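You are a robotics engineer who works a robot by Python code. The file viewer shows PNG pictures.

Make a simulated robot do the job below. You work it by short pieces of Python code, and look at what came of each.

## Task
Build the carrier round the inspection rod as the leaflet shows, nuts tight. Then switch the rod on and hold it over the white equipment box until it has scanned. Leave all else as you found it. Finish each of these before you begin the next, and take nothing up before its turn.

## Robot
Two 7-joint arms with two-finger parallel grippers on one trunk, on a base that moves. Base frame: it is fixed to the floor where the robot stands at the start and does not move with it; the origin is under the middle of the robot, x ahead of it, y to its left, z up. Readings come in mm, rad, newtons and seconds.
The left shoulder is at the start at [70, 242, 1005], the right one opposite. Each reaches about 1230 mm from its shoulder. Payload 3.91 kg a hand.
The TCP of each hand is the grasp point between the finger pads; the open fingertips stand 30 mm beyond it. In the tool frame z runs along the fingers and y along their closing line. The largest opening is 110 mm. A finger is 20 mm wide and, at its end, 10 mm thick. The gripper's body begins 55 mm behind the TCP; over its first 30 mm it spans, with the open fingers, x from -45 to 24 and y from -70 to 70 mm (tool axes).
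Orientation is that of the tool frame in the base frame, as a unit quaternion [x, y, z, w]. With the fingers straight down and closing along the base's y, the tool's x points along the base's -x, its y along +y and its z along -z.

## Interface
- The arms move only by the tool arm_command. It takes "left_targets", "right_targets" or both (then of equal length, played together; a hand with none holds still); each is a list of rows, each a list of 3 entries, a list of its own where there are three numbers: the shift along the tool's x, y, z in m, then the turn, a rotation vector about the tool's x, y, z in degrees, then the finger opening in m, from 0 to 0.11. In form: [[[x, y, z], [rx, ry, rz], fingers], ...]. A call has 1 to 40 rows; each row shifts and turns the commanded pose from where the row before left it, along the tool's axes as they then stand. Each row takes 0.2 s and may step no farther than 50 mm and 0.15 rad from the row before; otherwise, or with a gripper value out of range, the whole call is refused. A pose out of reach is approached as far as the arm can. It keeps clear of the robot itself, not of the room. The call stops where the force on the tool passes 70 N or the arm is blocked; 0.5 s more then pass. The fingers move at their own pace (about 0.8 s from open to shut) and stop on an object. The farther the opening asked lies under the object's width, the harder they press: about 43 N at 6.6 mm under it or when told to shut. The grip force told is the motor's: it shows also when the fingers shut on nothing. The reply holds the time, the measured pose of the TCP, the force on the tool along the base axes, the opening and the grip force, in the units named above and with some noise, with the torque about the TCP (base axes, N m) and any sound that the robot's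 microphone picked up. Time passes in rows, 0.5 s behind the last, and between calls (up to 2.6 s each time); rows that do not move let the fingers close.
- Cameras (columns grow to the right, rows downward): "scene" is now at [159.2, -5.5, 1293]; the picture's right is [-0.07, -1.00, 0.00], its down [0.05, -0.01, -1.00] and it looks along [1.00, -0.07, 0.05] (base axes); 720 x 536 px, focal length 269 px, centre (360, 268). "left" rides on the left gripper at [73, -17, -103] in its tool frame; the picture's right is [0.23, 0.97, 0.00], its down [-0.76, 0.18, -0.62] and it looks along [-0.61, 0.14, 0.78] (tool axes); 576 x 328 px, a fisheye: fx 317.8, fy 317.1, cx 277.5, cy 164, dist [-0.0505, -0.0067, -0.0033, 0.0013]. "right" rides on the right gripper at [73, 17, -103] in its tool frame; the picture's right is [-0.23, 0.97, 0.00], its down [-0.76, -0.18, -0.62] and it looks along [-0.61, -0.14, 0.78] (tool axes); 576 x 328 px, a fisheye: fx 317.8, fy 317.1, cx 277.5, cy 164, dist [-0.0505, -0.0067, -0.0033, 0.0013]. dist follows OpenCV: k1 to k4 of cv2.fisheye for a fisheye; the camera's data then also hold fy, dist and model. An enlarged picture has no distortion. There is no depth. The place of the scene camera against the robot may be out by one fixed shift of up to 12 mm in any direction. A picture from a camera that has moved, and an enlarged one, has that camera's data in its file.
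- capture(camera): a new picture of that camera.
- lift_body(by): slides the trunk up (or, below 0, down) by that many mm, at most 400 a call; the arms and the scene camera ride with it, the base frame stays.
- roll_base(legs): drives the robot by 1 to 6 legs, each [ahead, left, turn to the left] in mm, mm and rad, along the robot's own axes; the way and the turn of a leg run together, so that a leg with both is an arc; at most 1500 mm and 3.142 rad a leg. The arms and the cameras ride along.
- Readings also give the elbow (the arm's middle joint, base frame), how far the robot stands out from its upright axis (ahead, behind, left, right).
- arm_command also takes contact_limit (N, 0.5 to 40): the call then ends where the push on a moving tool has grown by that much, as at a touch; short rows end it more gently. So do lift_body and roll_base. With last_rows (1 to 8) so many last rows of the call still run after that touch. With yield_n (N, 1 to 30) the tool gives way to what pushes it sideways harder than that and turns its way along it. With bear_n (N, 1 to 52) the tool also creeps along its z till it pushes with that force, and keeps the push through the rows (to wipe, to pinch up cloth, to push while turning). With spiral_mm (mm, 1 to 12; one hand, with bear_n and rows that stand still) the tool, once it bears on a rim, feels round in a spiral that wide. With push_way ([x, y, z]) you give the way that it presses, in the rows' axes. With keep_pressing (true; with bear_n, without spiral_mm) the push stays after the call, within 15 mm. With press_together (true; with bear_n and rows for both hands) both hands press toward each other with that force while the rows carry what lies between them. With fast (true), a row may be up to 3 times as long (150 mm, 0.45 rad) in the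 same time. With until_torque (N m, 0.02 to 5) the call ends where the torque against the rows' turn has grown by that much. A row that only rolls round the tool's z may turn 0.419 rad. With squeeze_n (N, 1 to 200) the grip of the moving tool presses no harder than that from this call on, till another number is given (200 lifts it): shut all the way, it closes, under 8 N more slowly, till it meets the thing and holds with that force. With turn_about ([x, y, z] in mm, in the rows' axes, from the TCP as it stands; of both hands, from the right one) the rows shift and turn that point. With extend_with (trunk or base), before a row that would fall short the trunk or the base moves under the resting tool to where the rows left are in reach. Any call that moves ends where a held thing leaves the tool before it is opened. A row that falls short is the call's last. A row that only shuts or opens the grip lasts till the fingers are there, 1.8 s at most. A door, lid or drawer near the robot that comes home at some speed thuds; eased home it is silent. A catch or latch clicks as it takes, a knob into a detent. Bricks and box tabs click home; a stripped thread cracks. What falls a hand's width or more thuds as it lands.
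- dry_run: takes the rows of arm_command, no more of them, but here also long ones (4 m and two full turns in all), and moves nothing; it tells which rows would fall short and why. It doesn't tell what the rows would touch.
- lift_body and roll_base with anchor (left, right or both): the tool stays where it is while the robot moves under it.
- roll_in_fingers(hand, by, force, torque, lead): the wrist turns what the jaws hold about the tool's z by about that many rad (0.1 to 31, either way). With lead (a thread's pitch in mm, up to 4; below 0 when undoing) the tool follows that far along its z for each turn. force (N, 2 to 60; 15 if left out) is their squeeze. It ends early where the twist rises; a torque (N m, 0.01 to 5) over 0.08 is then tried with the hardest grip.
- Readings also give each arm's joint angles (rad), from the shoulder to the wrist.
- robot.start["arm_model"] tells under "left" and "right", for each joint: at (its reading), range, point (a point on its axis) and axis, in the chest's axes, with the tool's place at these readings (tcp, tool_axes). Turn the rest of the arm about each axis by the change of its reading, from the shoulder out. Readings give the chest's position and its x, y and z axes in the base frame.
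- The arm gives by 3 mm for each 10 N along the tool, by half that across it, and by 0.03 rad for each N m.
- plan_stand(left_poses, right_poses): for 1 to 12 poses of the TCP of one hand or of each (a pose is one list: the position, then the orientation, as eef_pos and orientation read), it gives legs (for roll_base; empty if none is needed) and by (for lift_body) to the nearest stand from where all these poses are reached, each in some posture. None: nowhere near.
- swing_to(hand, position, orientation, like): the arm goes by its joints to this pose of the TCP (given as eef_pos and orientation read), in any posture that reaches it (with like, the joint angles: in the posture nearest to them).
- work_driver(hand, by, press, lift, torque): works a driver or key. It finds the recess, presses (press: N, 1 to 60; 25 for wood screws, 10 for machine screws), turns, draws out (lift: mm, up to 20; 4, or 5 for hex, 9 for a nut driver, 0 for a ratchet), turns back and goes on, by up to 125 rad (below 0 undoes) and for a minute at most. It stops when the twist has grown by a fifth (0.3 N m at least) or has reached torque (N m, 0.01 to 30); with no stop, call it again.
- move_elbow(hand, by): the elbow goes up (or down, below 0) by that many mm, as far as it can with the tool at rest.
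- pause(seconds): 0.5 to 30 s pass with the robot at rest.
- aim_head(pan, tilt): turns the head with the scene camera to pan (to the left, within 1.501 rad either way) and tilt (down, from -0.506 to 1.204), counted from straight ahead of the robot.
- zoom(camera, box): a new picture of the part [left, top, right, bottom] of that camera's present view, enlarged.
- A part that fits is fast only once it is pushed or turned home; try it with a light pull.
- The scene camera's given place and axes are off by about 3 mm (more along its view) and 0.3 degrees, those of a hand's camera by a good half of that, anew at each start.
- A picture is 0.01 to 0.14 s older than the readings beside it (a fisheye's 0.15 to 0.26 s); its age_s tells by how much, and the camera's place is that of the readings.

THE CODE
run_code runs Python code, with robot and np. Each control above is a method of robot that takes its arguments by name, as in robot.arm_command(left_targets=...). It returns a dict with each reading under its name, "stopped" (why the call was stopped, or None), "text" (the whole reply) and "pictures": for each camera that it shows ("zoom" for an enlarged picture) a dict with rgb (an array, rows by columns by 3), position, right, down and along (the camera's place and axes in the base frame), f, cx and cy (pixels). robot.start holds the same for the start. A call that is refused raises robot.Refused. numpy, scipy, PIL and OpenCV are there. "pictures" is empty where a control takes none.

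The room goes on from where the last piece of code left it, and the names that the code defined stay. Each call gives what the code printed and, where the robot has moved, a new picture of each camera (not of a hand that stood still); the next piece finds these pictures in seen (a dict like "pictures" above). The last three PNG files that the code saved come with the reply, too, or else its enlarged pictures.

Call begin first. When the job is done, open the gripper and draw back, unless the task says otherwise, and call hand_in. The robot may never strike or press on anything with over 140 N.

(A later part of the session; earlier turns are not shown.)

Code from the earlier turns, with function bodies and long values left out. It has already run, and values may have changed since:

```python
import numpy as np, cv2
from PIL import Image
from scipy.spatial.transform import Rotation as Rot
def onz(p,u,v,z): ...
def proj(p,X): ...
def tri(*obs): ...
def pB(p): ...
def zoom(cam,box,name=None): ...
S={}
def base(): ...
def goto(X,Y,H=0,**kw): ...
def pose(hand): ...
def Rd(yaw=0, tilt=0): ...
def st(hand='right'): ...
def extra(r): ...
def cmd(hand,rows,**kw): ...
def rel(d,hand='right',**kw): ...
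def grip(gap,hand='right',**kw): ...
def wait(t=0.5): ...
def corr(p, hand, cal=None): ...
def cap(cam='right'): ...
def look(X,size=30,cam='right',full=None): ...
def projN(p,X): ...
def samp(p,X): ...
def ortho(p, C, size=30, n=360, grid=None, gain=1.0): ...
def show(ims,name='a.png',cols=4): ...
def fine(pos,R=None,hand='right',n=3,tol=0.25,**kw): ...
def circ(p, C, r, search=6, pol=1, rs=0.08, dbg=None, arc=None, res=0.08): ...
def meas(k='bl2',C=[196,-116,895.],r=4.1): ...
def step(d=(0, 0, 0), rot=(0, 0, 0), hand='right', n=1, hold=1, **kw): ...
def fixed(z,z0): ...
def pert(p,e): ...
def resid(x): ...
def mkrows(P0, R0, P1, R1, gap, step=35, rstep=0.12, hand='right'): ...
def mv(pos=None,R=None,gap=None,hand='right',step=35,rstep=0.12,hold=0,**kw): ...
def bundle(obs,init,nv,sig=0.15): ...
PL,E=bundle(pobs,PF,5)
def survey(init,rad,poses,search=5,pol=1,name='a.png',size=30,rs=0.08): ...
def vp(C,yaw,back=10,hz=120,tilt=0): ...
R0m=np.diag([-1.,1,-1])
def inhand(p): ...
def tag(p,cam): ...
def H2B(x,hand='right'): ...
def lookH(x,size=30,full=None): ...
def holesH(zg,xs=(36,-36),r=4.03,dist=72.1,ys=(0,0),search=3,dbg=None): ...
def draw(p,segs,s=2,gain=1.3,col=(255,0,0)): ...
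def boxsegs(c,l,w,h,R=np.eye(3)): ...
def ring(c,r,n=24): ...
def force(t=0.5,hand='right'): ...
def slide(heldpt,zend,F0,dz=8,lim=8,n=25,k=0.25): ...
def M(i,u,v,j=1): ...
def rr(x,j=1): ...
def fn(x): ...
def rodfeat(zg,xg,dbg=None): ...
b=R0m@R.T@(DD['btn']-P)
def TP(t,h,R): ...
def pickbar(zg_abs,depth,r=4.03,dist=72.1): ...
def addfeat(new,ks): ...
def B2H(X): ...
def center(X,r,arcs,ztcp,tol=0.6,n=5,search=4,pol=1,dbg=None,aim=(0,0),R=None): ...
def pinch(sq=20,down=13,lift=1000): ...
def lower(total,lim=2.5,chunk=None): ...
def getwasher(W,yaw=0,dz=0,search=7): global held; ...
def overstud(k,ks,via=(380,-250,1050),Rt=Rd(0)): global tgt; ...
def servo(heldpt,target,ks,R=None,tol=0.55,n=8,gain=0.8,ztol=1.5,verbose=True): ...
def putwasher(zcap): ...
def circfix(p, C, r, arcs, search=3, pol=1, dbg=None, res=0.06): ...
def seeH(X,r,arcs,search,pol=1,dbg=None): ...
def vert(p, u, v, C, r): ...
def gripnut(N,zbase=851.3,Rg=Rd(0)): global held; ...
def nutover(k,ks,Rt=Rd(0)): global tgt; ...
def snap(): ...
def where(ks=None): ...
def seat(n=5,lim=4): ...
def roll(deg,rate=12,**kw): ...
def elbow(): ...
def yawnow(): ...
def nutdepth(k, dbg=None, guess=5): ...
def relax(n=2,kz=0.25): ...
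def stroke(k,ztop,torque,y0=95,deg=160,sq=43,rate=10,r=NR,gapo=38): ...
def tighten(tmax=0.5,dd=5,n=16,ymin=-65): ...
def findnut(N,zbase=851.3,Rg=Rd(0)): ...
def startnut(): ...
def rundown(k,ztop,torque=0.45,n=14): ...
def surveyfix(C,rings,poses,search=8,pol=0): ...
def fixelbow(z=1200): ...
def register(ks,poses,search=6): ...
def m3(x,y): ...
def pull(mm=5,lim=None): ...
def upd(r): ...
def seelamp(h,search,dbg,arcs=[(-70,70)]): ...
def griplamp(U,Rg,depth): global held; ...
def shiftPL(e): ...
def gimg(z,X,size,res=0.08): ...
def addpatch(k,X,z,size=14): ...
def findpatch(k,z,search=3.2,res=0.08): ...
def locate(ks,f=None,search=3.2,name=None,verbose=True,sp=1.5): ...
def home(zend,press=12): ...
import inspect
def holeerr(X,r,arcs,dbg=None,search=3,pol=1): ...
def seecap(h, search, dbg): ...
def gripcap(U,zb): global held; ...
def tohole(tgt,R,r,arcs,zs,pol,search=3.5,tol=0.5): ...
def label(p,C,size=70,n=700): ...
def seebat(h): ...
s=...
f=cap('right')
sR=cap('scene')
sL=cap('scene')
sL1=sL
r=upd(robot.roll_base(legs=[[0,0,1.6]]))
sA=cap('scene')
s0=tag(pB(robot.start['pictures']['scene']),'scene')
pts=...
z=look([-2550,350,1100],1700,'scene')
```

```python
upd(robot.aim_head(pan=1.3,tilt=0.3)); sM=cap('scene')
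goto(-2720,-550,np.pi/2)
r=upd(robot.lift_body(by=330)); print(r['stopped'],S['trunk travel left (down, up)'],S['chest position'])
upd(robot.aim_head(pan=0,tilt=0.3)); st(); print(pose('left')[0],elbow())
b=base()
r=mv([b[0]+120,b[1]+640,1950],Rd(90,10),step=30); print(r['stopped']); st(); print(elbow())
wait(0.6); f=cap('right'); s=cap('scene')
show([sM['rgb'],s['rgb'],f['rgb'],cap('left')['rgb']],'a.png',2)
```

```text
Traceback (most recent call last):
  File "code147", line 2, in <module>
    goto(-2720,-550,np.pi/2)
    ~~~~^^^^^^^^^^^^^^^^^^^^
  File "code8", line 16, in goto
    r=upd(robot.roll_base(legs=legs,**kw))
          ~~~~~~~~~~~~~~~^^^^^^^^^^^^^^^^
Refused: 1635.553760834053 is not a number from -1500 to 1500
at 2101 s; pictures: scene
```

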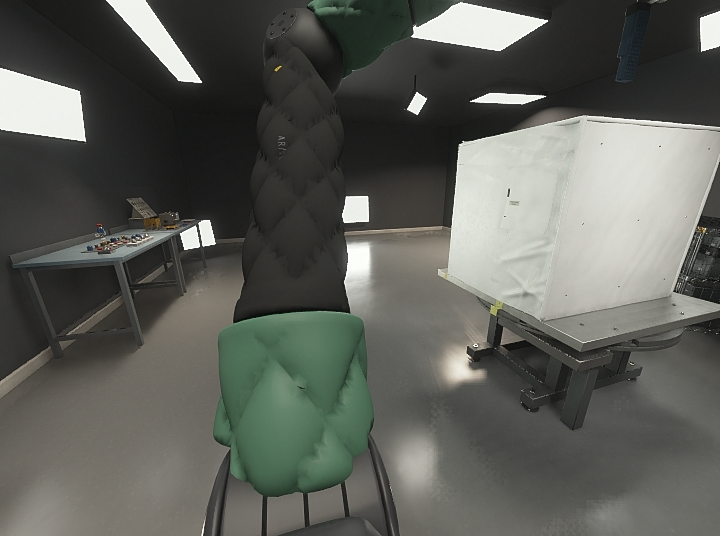

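```python
goto(-1900,-800,np.pi/2); goto(-2720,-550,np.pi/2)
r=upd(robot.lift_body(by=330)); print(r['stopped'],S['trunk travel left (down, up)'],S['chest position'])
upd(robot.aim_head(pan=0,tilt=0.3)); st(); print(pose('left')[0],elbow())
b=base()
r=mv([b[0]+120,b[1]+640,1950],Rd(90,10),step=30); print(r['stopped']); st(); print(elbow())
wait(0.6); f=cap('right'); s=cap('scene')
show([s['rgb'],f['rgb'],cap('left')['rgb']],'a.png',3)
```

```text
base [-1913.999  -788.033     1.555]
base [-2720.178  -547.918     1.572]
None [-926.0, 14.0] [614.6, -115.7, 1479.9]
right P=[-2459.5     75.89  1680.5 ] yaw=90.17 z=[-0.006 -0.003 -1.   ] F=[-0.6 -0.4 -0.3] T=[-0.01  0.02  0.02] gap=50.1 grip=0.0 q=[ 2.22  0.92 -1.6   1.89  2.12 -1.89  1.05]
[-3061.287    -3.75   1892.9  ] [-2071.  -194.  1697.]
None
right P=[-2604.36    89.12  1952.  ] yaw=90.12 z=[-0.001  0.179 -0.984] F=[ 0.2  0.  -0.6] T=[-0.01  0.01 -0.03] gap=50.1 grip=0.0 q=[ 2.56  0.51 -1.7   1.38  2.23 -1.95  0.95]
[-2246.  -206.  1886.]
at 2122 s; pictures: scene, right, left
```

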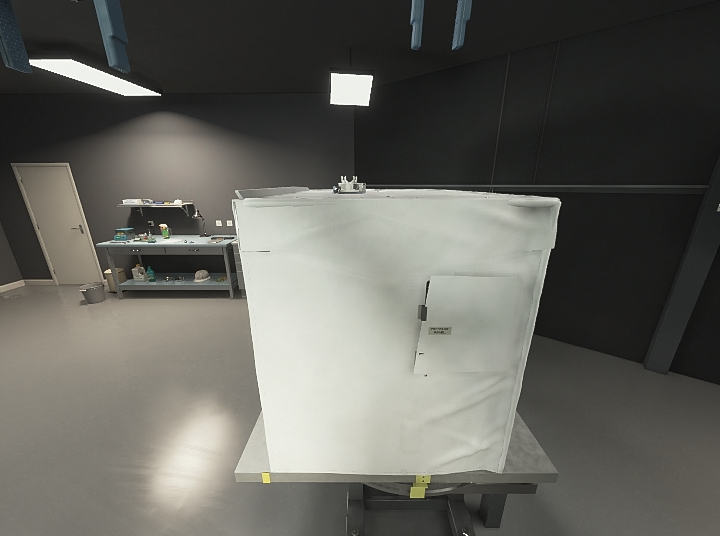

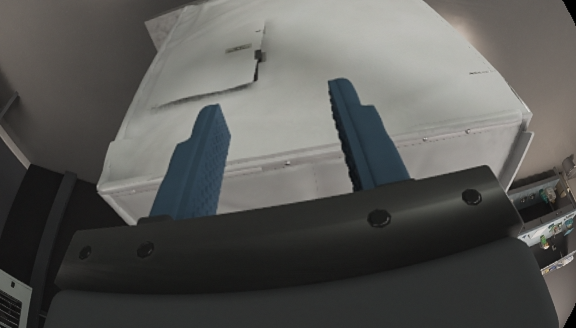

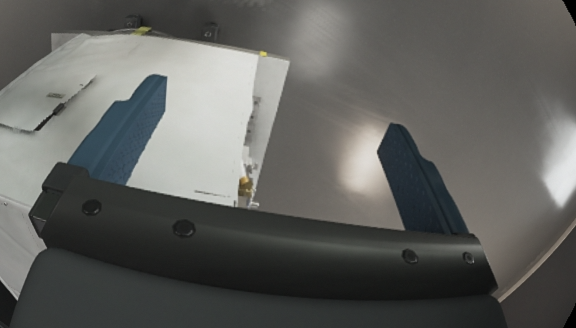

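```python
sX=s; zX=zoom('scene',[300,160,420,210]); zX=tag(zX,'scene')
r=mv([b[0]+120,b[1]+760,2030],Rd(90,50),step=30); print(r['stopped']); st(); wait(0.6); f=cap('right')
im=ortho(f,[-2620,955,1691],1400,700,200)
show([zX['rgb'],im,f['rgb']],'a.png',2)
```

```text
None
right P=[-2595.75   213.06  2029.  ] yaw=90.21 z=[ 0.006  0.764 -0.645] F=[ 0.5 -0.  -0.9] T=[-0.04  0.   -0.01] gap=50.1 grip=0.1 q=[ 2.57  0.49 -1.73  1.32  1.7  -1.5   0.82]
at 2125 s; pictures: scene, right, a.png
```

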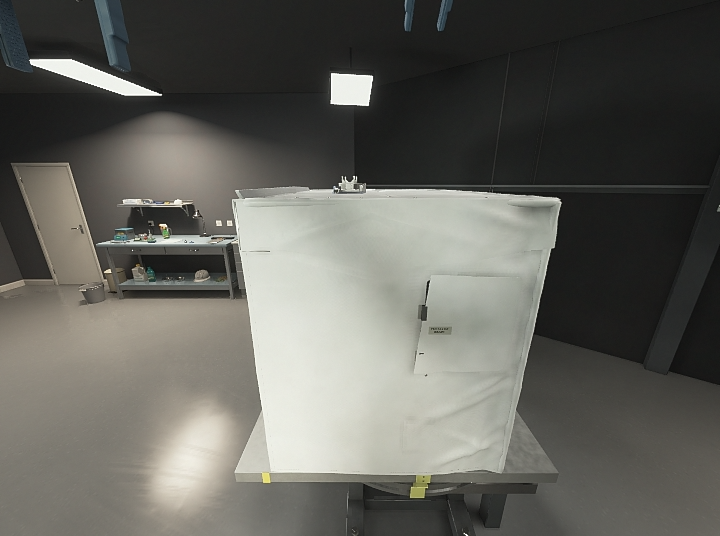

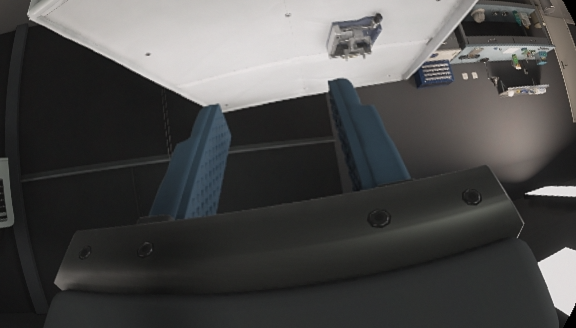

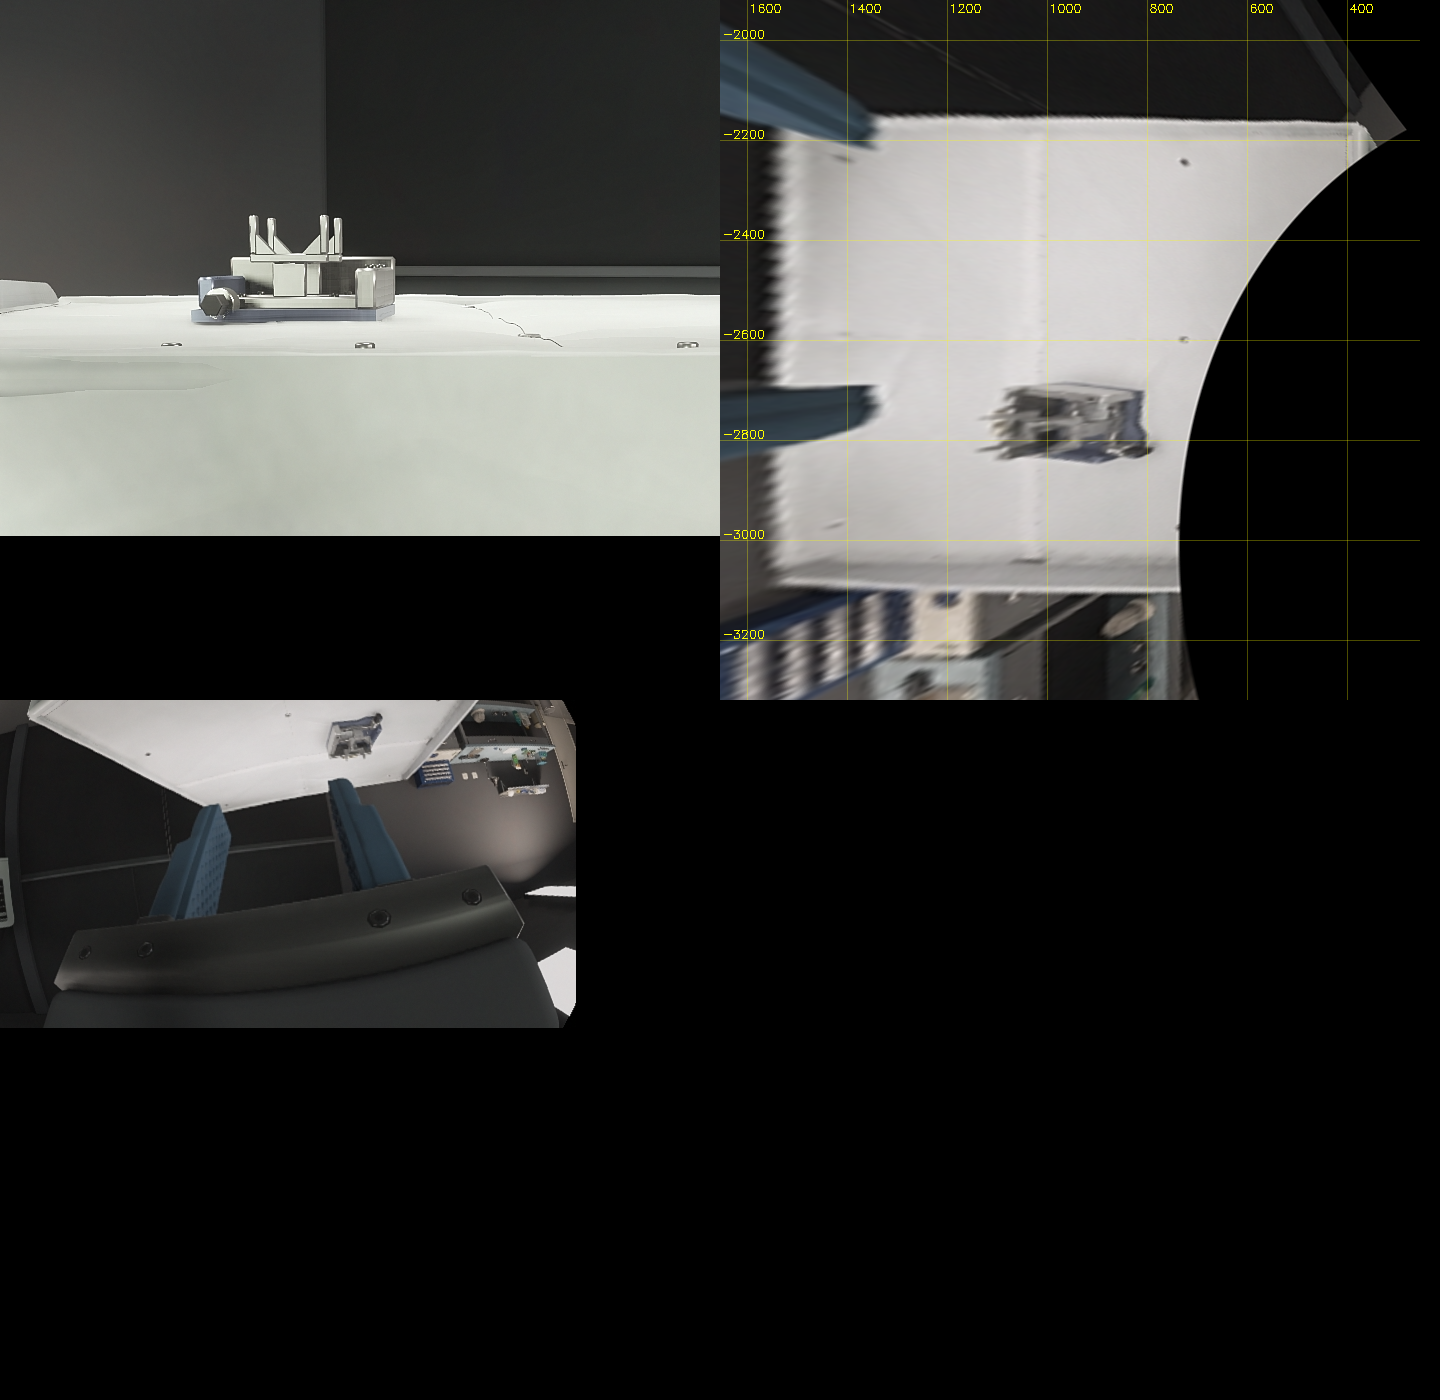

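```python
r=mv([b[0]+120,b[1]+720,1900],Rd(90,15),step=30); st(); print(elbow())
r=upd(robot.move_elbow(hand='right',by=120)); print(r['text'][:300]); st(); print(elbow())
r=mv([b[0]+150,b[1]+720,1880],Rd(153,0),step=30); print(r['stopped']); st(); print(elbow())
r=mv([b[0]+150,b[1]+800,1880],Rd(153,0),step=30); print(r['stopped']); st(); print(elbow())
r=mv([b[0]+150,b[1]+720,1950],Rd(153,0),step=30); print(r['stopped']); st(); print(elbow())
r=mv([b[0]+150,b[1]+650,1500],Rd(153,0),step=30); print(r['stopped']); st(); print(elbow(),S['stands out'],S['trunk travel left (down, up)'])
show([cap('scene')['rgb']])
```

```text
right P=[-2601.37   175.01  1899.2 ] yaw=90.06 z=[-0.003  0.264 -0.964] F=[0.6 0.3 0.9] T=[-0.02 -0.01 -0.01] gap=50.1 grip=0.1 q=[ 2.47  0.5  -1.72  1.36  2.08 -1.82  0.88]
[-2248.  -166.  1862.]
time: 2129.2
left_eef_pos: [1039.3, 355.3, 1892.6]
left_orientation: [-0.131, 0.991, -0.001, -0.001]
left_ft_force: [0.2, -0.3, -0.4]
left_wrist_torque: [0.01, 0.0, 0.0]
left_finger_gap: 110.1
left_grasp_force: 0.1
left_joint angles: [-0.054, 2.45, 0.653, 1.632, 2.539, -1.869, 0.557]
left_elbow: [57
right P=[-2603.89   174.86  1899.7 ] yaw=90.06 z=[-0.003  0.264 -0.964] F=[1.  0.6 0.2] T=[ 0.02 -0.01  0.01] gap=50.1 grip=0.0 q=[ 2.88  0.26 -2.5   1.36  2.64 -1.48  0.53]
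[-2357.  -313.  1983.]
None
right P=[-2568.73   171.58  1880.4 ] yaw=153.12 z=[ 0.002 -0.004 -1.   ] F=[-0.2  0.4 -0.1] T=[ 0.03 -0.01  0.02] gap=50.1 grip=0.1 q=[ 2.56  0.47 -1.99  1.3   2.38 -1.9  -0.33]
[-2262.  -192.  1888.]
None
right P=[-2573.05   252.61  1878.7 ] yaw=153.12 z=[ 0.001 -0.006 -1.   ] F=[-0.5 -1.  -0.5] T=[-0.01  0.01 -0.01] gap=50.1 grip=0.1 q=[ 2.47  0.37 -2.    1.07  2.32 -1.93 -0.45]
[-2314.  -142.  1879.]
None
right P=[-2563.98   167.3   1951.  ] yaw=152.55 z=[-0.002  0.005 -1.   ] F=[-0.1  0.3  0. ] T=[ 0.02 -0.01 -0.04] gap=50.1 grip=0.0 q=[ 2.59  0.4  -1.98  1.12  2.39 -2.   -0.39]
[-2295.  -198.  1908.]
None
right P=[-2571.52   107.18  1500.  ] yaw=153.03 z=[ 0.002  0.005 -1.   ] F=[ 0.3  0.6 -0.1] T=[-0.01  0.01  0.01] gap=50.1 grip=0.0 q=[ 2.4   0.69 -2.15  2.02  2.13 -1.34 -0.03]
[-2156.  -172.  1789.] [715.0, 270.0, 674.0, 657.0] [-926.0, 14.0]
at 2141 s; pictures: scene, right, a.png
```

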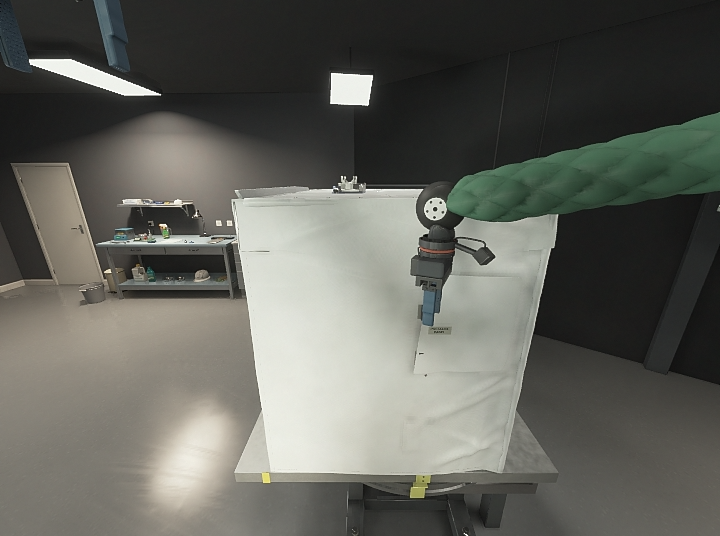

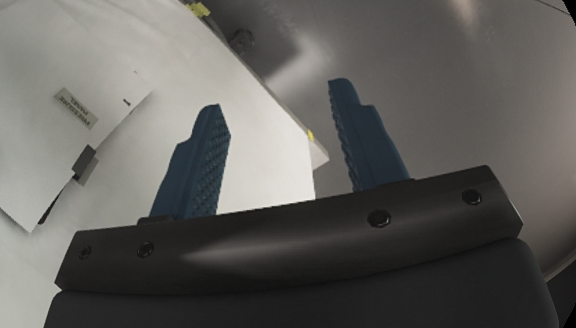

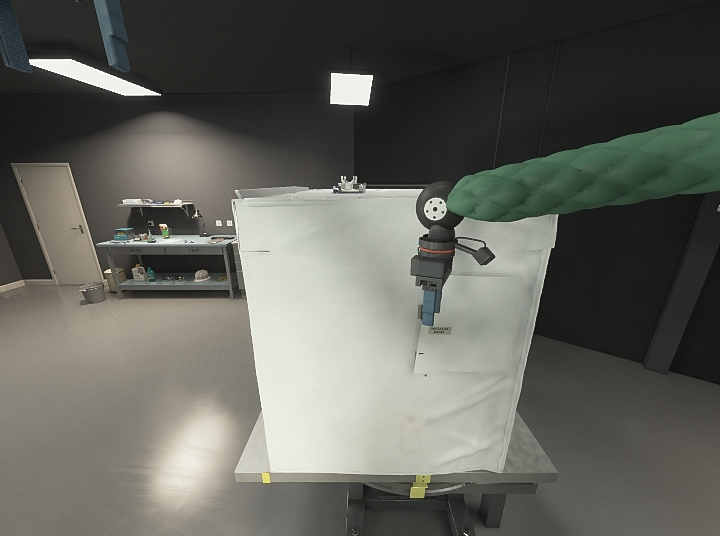

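```python
r=mv([b[0]+230,b[1]+620,1650],Rd(90,0),step=30)
r=upd(robot.lift_body(by=-330)); print(r['stopped']); st()
goto(-1900,-850,np.pi/2); goto(-1150,-900,np.pi/2); goto(-1100,-900,0); goto(-1050,-200,0)
upd(robot.aim_head(pan=0,tilt=0.6))
goto(-416,-200,0); st(); print(elbow(),S['trunk travel left (down, up)'])
s=cap('scene'); im=s['rgb'].copy()
for X in ([560.5,-421,985],[489.9,-475,931.5],[397,-505,865.5],[397,-206.5,865.5]):
    u,v=proj(s,X); cv2.circle(im,(int(round(u)),int(round(v))),2,(255,0,0),-1)
show([cv2.resize(im[180:330,320:520],None,fx=5,fy=5,interpolation=cv2.INTER_CUBIC)])
```

```text
None
right P=[-2488.14    71.51  1319.  ] yaw=90.51 z=[-0.003 -0.006 -1.   ] F=[ 0.2 -0.4  0.4] T=[ 0.   -0.02  0.02] gap=50.1 grip=0.0 q=[ 2.58  0.82 -2.1   1.94  2.25 -1.6   0.93]
base [-1901.212  -862.649     1.548]
base [-1176.922  -903.934     1.564]
base [-1102.266  -900.584    -0.022]
base [-1045.493  -179.545    -0.007]
base [-430.831 -208.311   -0.018]
right P=[ 179.85 -450.11 1319.4 ] yaw=-0.57 z=[-0.004  0.005 -1.   ] F=[-0.6  0.2  0.2] T=[ 0.03 -0.02 -0.01] gap=50.1 grip=0.0 q=[ 2.58  0.83 -2.1   1.94  2.25 -1.6   0.94]
[-149. -833. 1474.] [-598.0, 342.0]
at 2176 s; pictures: scene, right, left, a.png
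```

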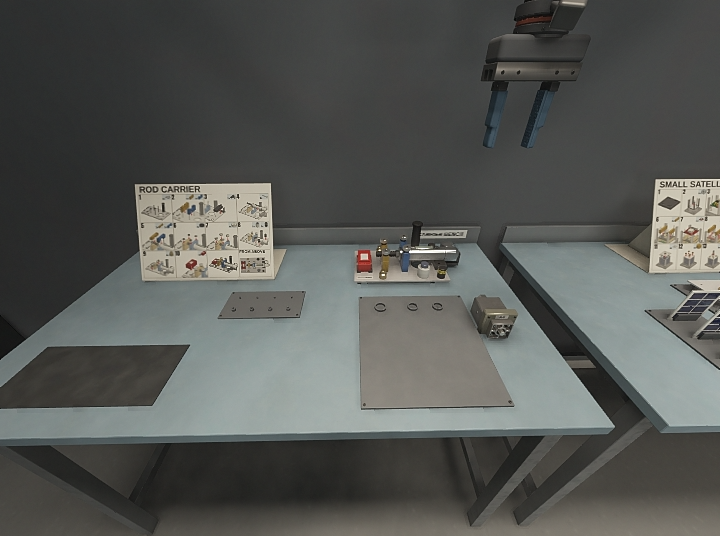

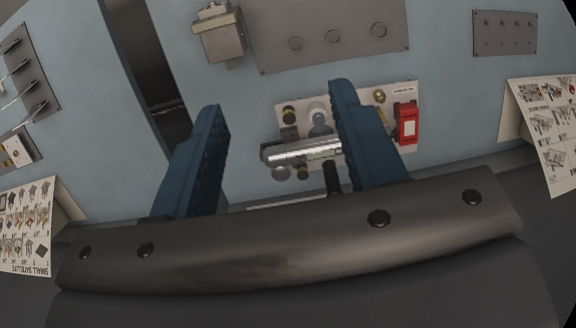

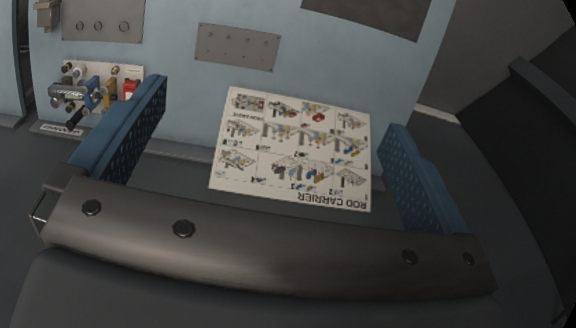

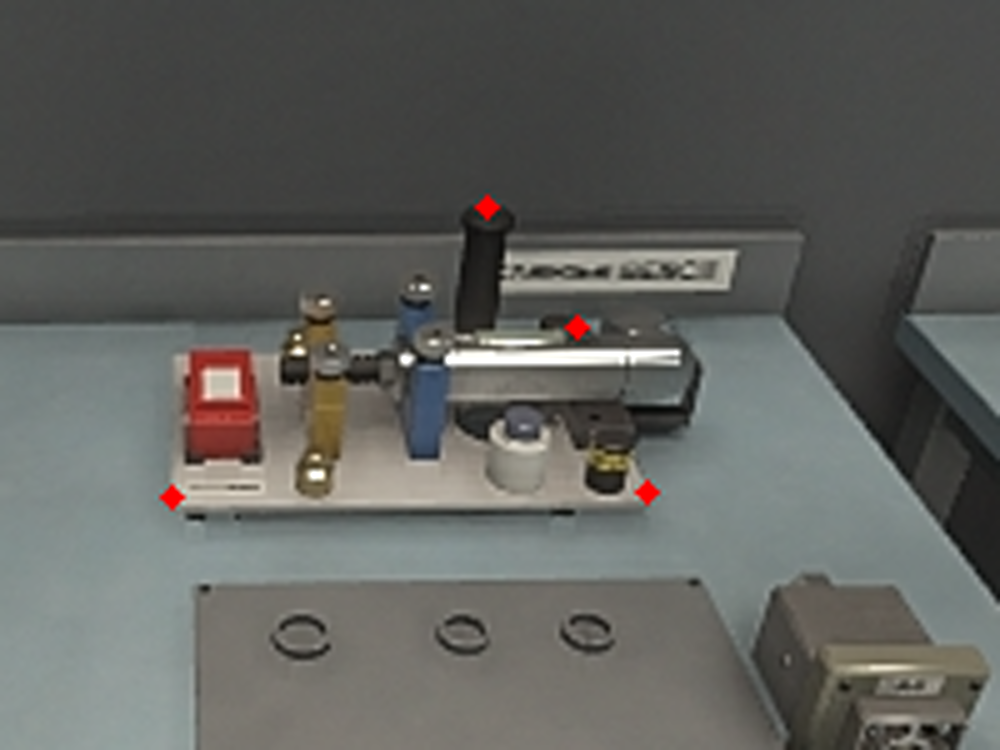

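```python
mv([430,-470,1150],Rd(0,0),gap=60); mv([488,-473,1010],Rd(0,0),step=20); wait(0.7); st()
f1=cap('right'); dbg=[]
zb=look(PL['btn'],50,full=f1)
Xb,q=circfix(zb,PL['btn'],6.95,[(-180,180)],6,1,dbg); print(Xb,q)
zd=look([489,-440,931],110,full=f1)
zh=look([560.5,-421,985],70,full=f1)
show([ortho(zd,[489,-445,931],120,600,10),ortho(zb,PL['btn'],30,600,5,1.6),zh['rgb'],dbg[0]],'a.png',2)
```

```text
right P=[ 487.72 -472.25 1011.7 ] yaw=-0.16 z=[ 0.004 -0.005 -1.   ] F=[0.1 0.7 0.5] T=[-0.04  0.01  0.01] gap=60.2 grip=0.0 q=[ 1.98  0.58 -2.14  1.39  1.96 -1.31  0.64]
[ 488.073 -475.116  931.5  ] 1.4452646322410787
at 2182 s; pictures: scene, right, a.png
```

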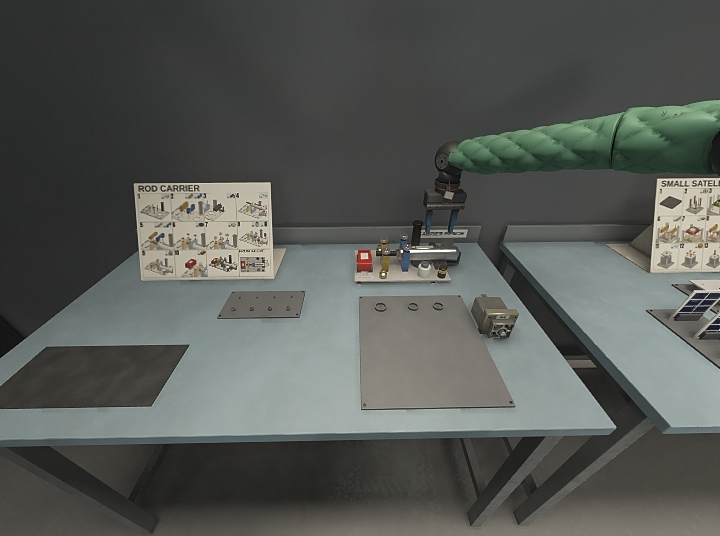

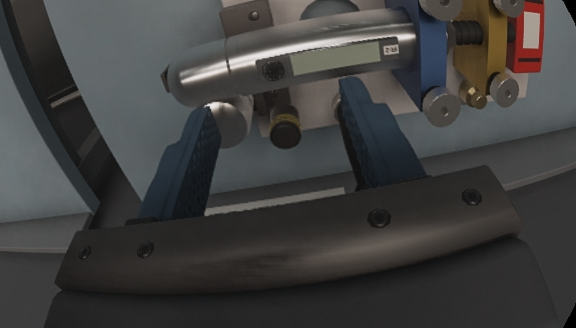

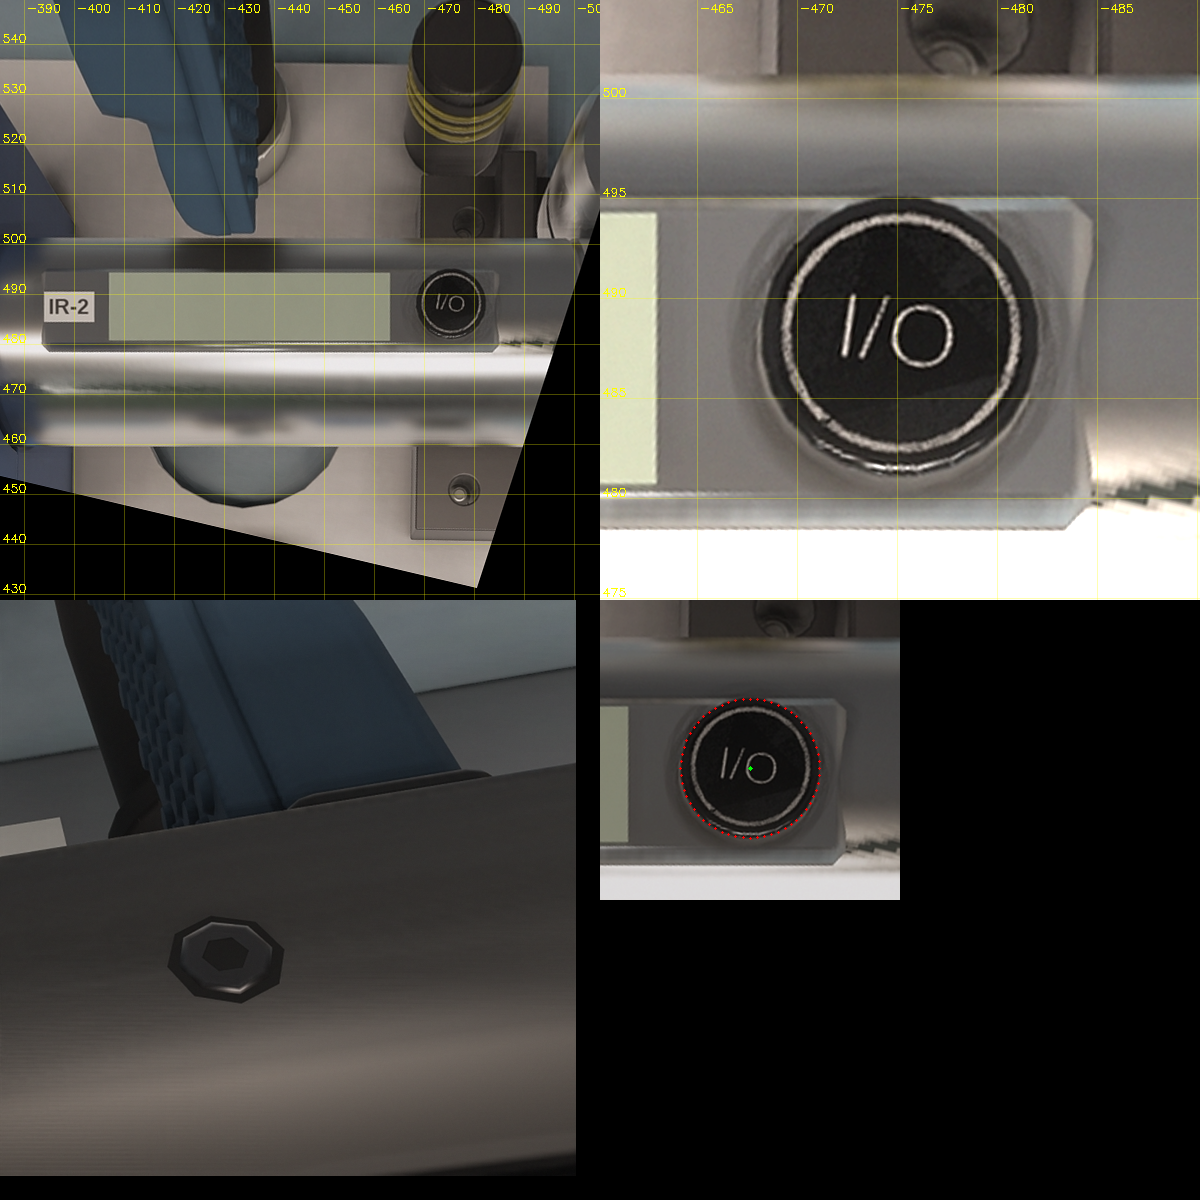

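```python
PL['btn']=Xb+[0.3,0,0]
mv([None,None,1060],step=25); RH=Rd(63,0)
mv([560,-421,1060],RH,gap=56); wait(0.7); fa=cap('right'); za=look([560,-421,985],70,full=fa)
mv([560,-421,1030],Rd(0,0),step=15); wait(0.7); fb=cap('right'); zb2=look([560,-421,985],70,full=fb)
dbg=[]
for z in (980,983,986):
    for zz,arc in ((za,[(-10,130)]),(zb2,[(-80,60)])):
        X,r_,res=circ(zz,[560,-421,z],17.8,5,1,dbg=dbg,arc=arc[0]); print(z,X.round(2),round(r_,2),round(res,2))
show([ortho(za,[560,-421,983],70,560,10,1.8),ortho(zb2,[560,-421,983],70,560,10,1.8),cv2.resize(look([560,-421,930],150,'scene')['rgb'],(560,417))],'a.png',3)
```

```text
980 [ 561.49 -421.27  980.  ] 18.13 0.03
980 [ 559.79 -421.94  980.  ] 18.19 0.03
983 [ 560.73 -422.16  983.  ] 17.84 0.02
983 [ 558.38 -421.62  983.  ] 17.84 0.03
986 [ 559.95 -423.03  986.  ] 17.54 0.01
986 [ 556.98 -421.3   986.  ] 17.49 0.03
at 2190 s; pictures: scene, right, a.png
```

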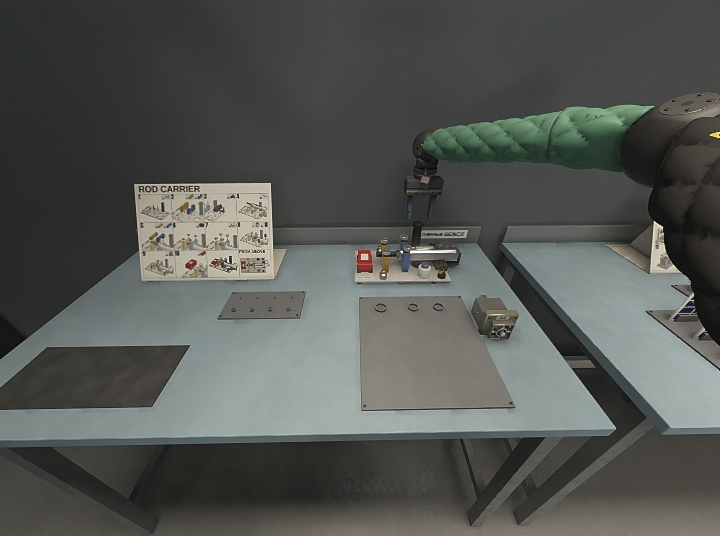

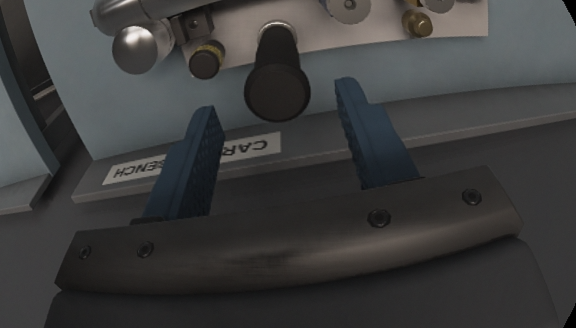

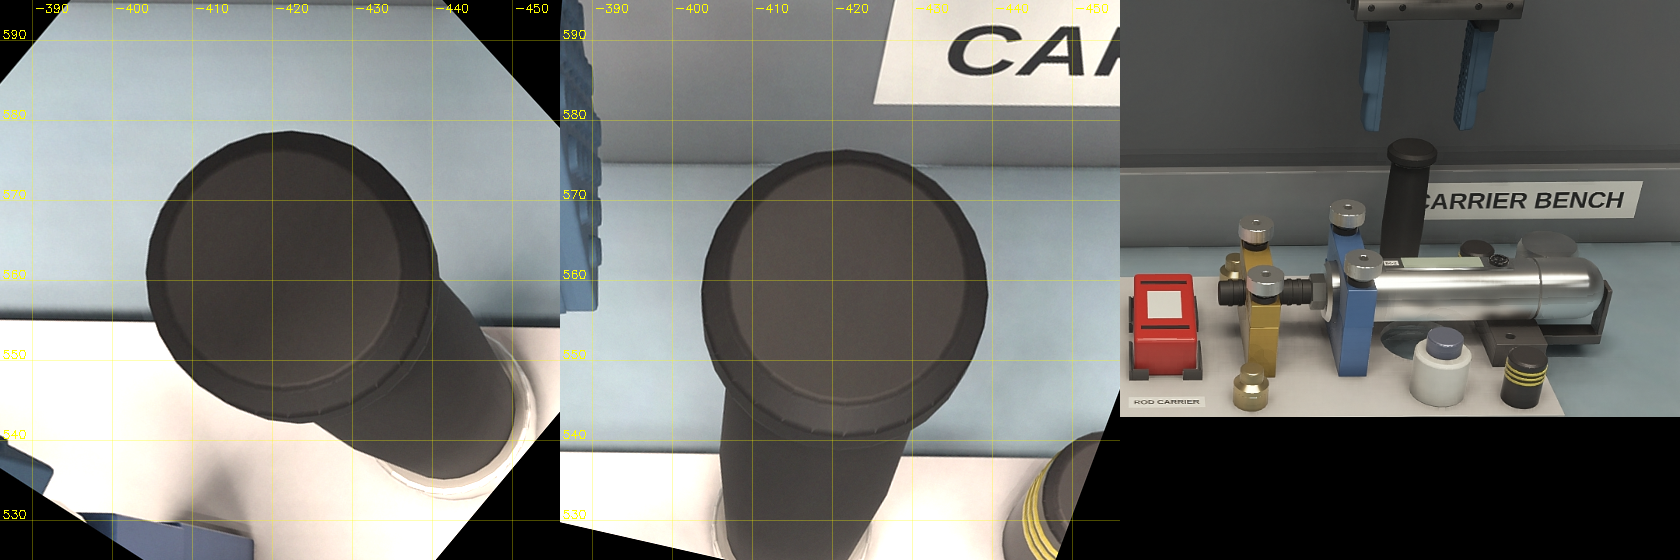

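```python
HC=np.array([560,-421.7,981.])
mv([None,None,1050],step=20); mv([488.3,-475.2,1050],Rd(0,0),gap=0)
r=mv([488.3,-475.2,980],Rd(0,0),step=12,contact_limit=3); wait(0.6)
for i in range(3):
    dbg=[]; h,q=seeH(PL['btn'],6.95,[(110,250)],4,1,dbg); print(h,q); P,R=pose('right')
    d=R@R0m@np.array([h[0],h[1],0]); d[2]=970-P[2]
    if np.hypot(*d[:2])<1.2 and abs(d[2])<3: break
    step(d*[0.8,0.8,1],n=3,contact_limit=3); wait(0.5)
held=np.array([0,0,-29.5])
dn=[[[0,0,0.001],[0,0,0],0.0]]*16; up=[[[0,0,0],[0,0,0],0.0]]+[[[0,0,-0.004],[0,0,0],0.0]]*3
r=upd(robot.arm_command(right_targets=dn+up,contact_limit=7,last_rows=4)); print(r['text'][:1500])
mv([None,None,1010],Rd(0,0),step=15); wait(0.5)
f=cap('right'); zd=look([489,-440,931],110,full=f)
show([ortho(zd,[489,-445,931],120,720,None)[240:480],dbg[0]],'a.png',1)
```

```text
[  1.768   0.149 -50.603] 1.310635729129619
[ -4.08   -1.042 -36.897] 0.6352036090679171
[ -0.672   3.871 -37.627] 0.603865104236116
  SOUND: heard: click
time: 2205.1
left_eef_pos: [1993.8, -2681.3, 1562.4]
left_orientation: [0.617, 0.787, 0.0, -0.001]
left_ft_force: [0.0, 0.9, 0.7]
left_wrist_torque: [0.0, 0.04, 0.01]
left_finger_gap: 110.1
left_grasp_force: 0.1
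left_joint angles: [-0.047, 2.445, 0.651, 1.634, 2.538, -1.871, 0.557]
left_elbow: [2115.2, -2219.6, 1575.9]
right_eef_pos: [1511.7, -3191.4, 970.3]
right_orientation: [0.61, 0.793, 0.0, 0.003]
right_ft_force: [0.3, -0.1, -0.4]
right_wrist_torque: [0.02, -0.03, 0.01]
right_finger_gap: 0.0
right_grasp_force: 32.0
right_joint angles: [1.937, 0.592, -2.147, 1.405, 1.941, -1.267, 0.651]
right_elbow: [1149.6, -2857.3, 1297.2]
right joints allow a turn about the tool's z of: [2.443, -3.665]
a touch in row 17; it went on from row 18
trunk travel left (down, up): [-596.0, 344.0]
robot x, y, heading: [1528.3, -2238.9, -1.325]
stands out: [985.0, 270.0, 674.0, 618.0]
chest position: [1531.9, -2248.0, 1152.1]
chest axes: [[0.2387, -0.9711, -0.0083], [0.9711, 0.2387, -0.0006], [0.0026, -0.0079, 1.0]]
head pan, tilt: [0.002, 0.599]
heard: click
at 2207 s; pictures: scene, right, a.png
```

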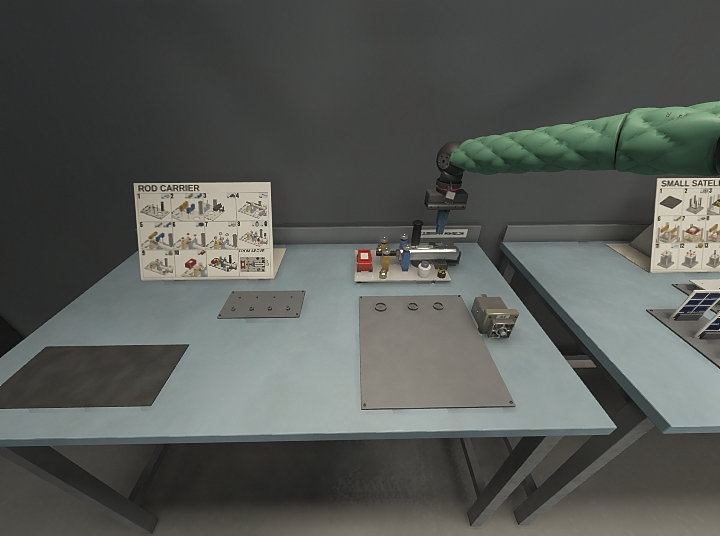

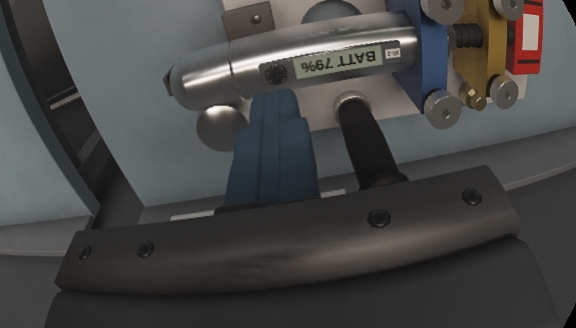

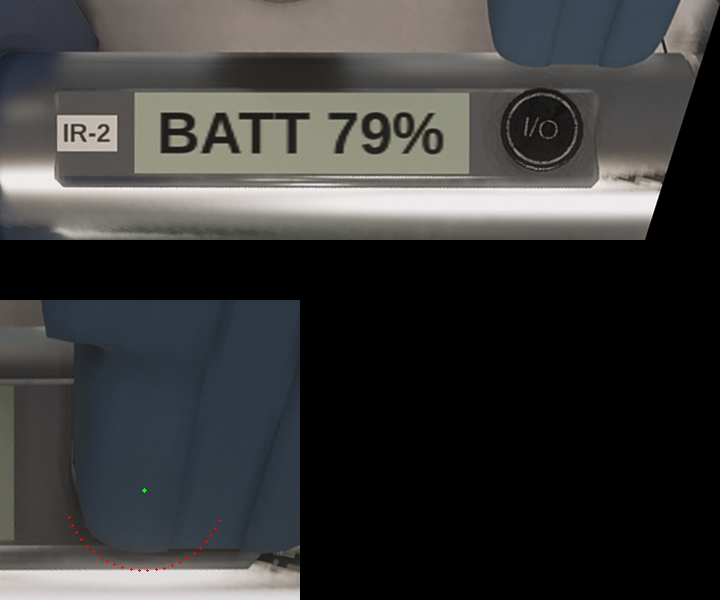

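```python
RH=Rd(55,0)
mv([None,None,1050],step=20); mv([560,-421.7,1050],RH,gap=46)
r=mv([560,-421.7,1025],RH,step=10,contact_limit=3)
dbg=[]; U=HC.copy()
for zt in (1022,1022,990,965):
    wait(0.5); h,q=seeH(U,18.0,[(-55,35)],4,1,dbg); U[:2]=H2B(h)[:2]; P,R=pose('right'); print(h.round(2),round(q,2))
    d=R@R0m@np.array([h[0],h[1],0]); d[2]=zt-P[2]
    rot=np.degrees(Rot.from_matrix(RH@R.T).as_rotvec()); rot[np.abs(rot)<0.35]=0
    r=step(d*[0.8,0.8,1],rot,n=int(np.linalg.norm(d)//6+1),contact_limit=3)
    if r['stopped']: print('stopped'); break
st()
f=cap('right'); zd=look([489,-440,931],110,full=f)
show([ortho(zd,[489,-445,931],120,720,None)[240:480],np.hstack(dbg)],'a.png',1)
```

```text
[ -0.39   0.36 -45.2 ] 1.97
[  0.12   0.01 -39.1 ] 1.97
[  1.6    0.07 -42.3 ] 1.96
[-0.37 -1.19 -9.4 ] 1.84
right P=[ 560.66 -420.79  966.1 ] yaw=54.85 z=[-0.004  0.002 -1.   ] F=[0.3 0.2 0.3] T=[0.01 0.02 0.01] gap=46.2 grip=0.0 q=[ 1.81  0.44 -2.02  1.13  1.92 -1.36 -0.38]
at 2218 s; pictures: scene, right, a.png
```

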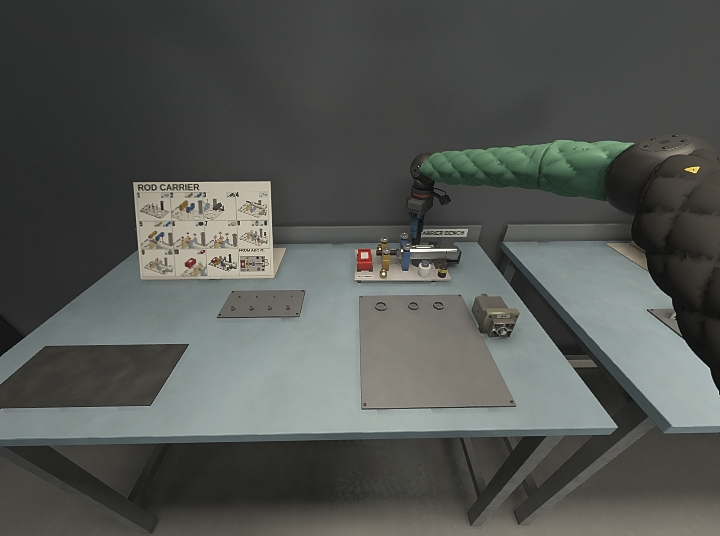

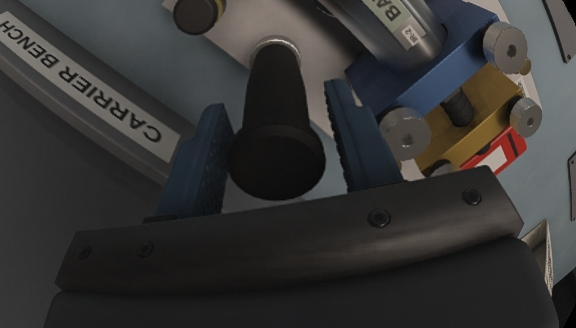

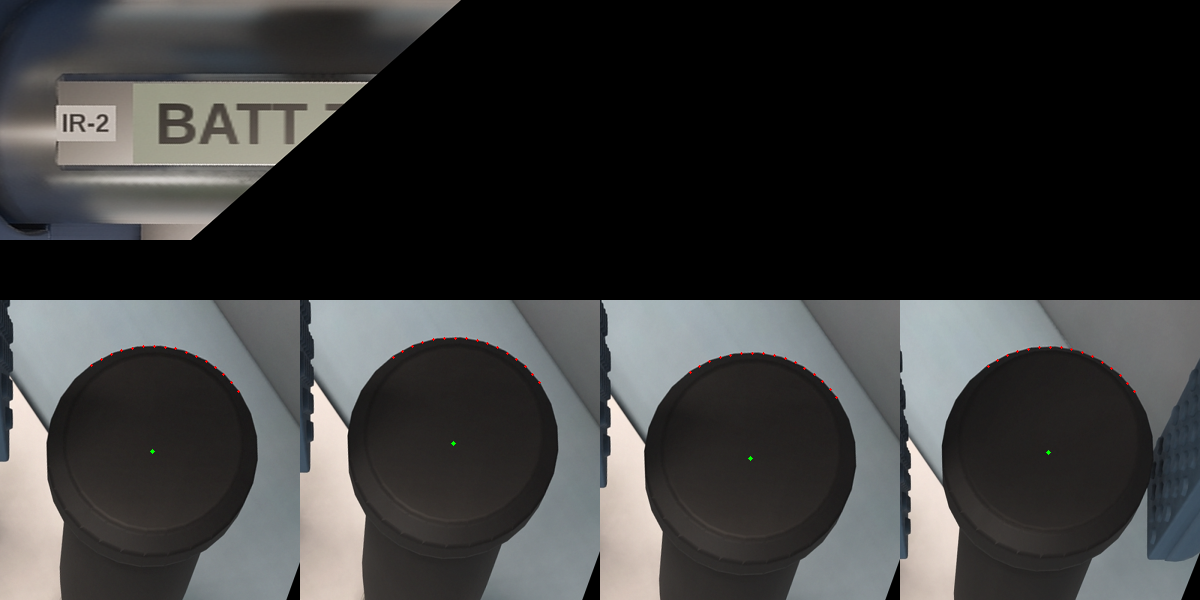

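```python
wait(0.5); h,q=seeH(U,18.0,[(130,210)],3,0,dbg); print(h,q)
r=step([0,0,939-pose('right')[0][2]],n=6,contact_limit=3); print(r['stopped']); wait(0.5); st()
fG0=cap('right')
F0=force(); 
grip(0,squeeze_n=200); wait(0.6); st(); PG=pose('right')
fG1=cap('right')
for i in range(4):
    step((0,0,4),n=3); wait(0.5); st()
fG2=cap('right'); zs=look([489,-380,900],380,'scene')
show([fG1['rgb'],fG2['rgb'],zs['rgb']],'a.png',2)
```

```text
[-3.557  0.456 16.101] 0.7198524836017439
None
right P=[ 560.99 -423.05  940.1 ] yaw=54.85 z=[-0.002  0.001 -1.   ] F=[ 0.3 -0.2 -0.8] T=[-0.03 -0.    0.02] gap=46.2 grip=0.0 q=[ 1.78  0.44 -2.02  1.13  1.9  -1.34 -0.38]
right P=[ 559.42 -421.18  941.  ] yaw=54.85 z=[-0.002  0.001 -1.   ] F=[-3.4  0.5  0.4] T=[0.05 0.22 0.2 ] gap=34.8 grip=42.5 q=[ 1.78  0.44 -2.02  1.13  1.9  -1.34 -0.37]
right P=[ 559.52 -421.21  941.4 ] yaw=54.85 z=[-0.001  0.003 -1.   ] F=[-6.6 -3.1 -4.4] T=[ 0.12 -0.24  0.35] gap=34.8 grip=43.0 q=[ 1.78  0.44 -2.02  1.13  1.9  -1.33 -0.37]
right P=[ 560.35 -420.81  940.9 ] yaw=55.08 z=[ 0.004  0.    -1.   ] F=[ -1.4  -0.5 -18.5] T=[-0.06 -0.31  0.22] gap=34.8 grip=42.8 q=[ 1.79  0.44 -2.03  1.14  1.9  -1.33 -0.37]
right P=[ 559.86 -421.09  942.4 ] yaw=55.43 z=[ 0.008 -0.006 -1.   ] F=[ -3.5   1.9 -20.7] T=[-0.28 -0.46  0.35] gap=34.8 grip=42.8 q=[ 1.8   0.45 -2.03  1.15  1.9  -1.32 -0.37]
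right P=[ 559.99 -420.61  945.8 ] yaw=55.55 z=[ 0.008 -0.006 -1.   ] F=[ -3.5   1.6 -22.1] T=[-0.27 -0.55  0.39] gap=34.8 grip=42.7 q=[ 1.8   0.45 -2.02  1.15  1.89 -1.33 -0.37]
at 2228 s; pictures: scene, right, a.png
```

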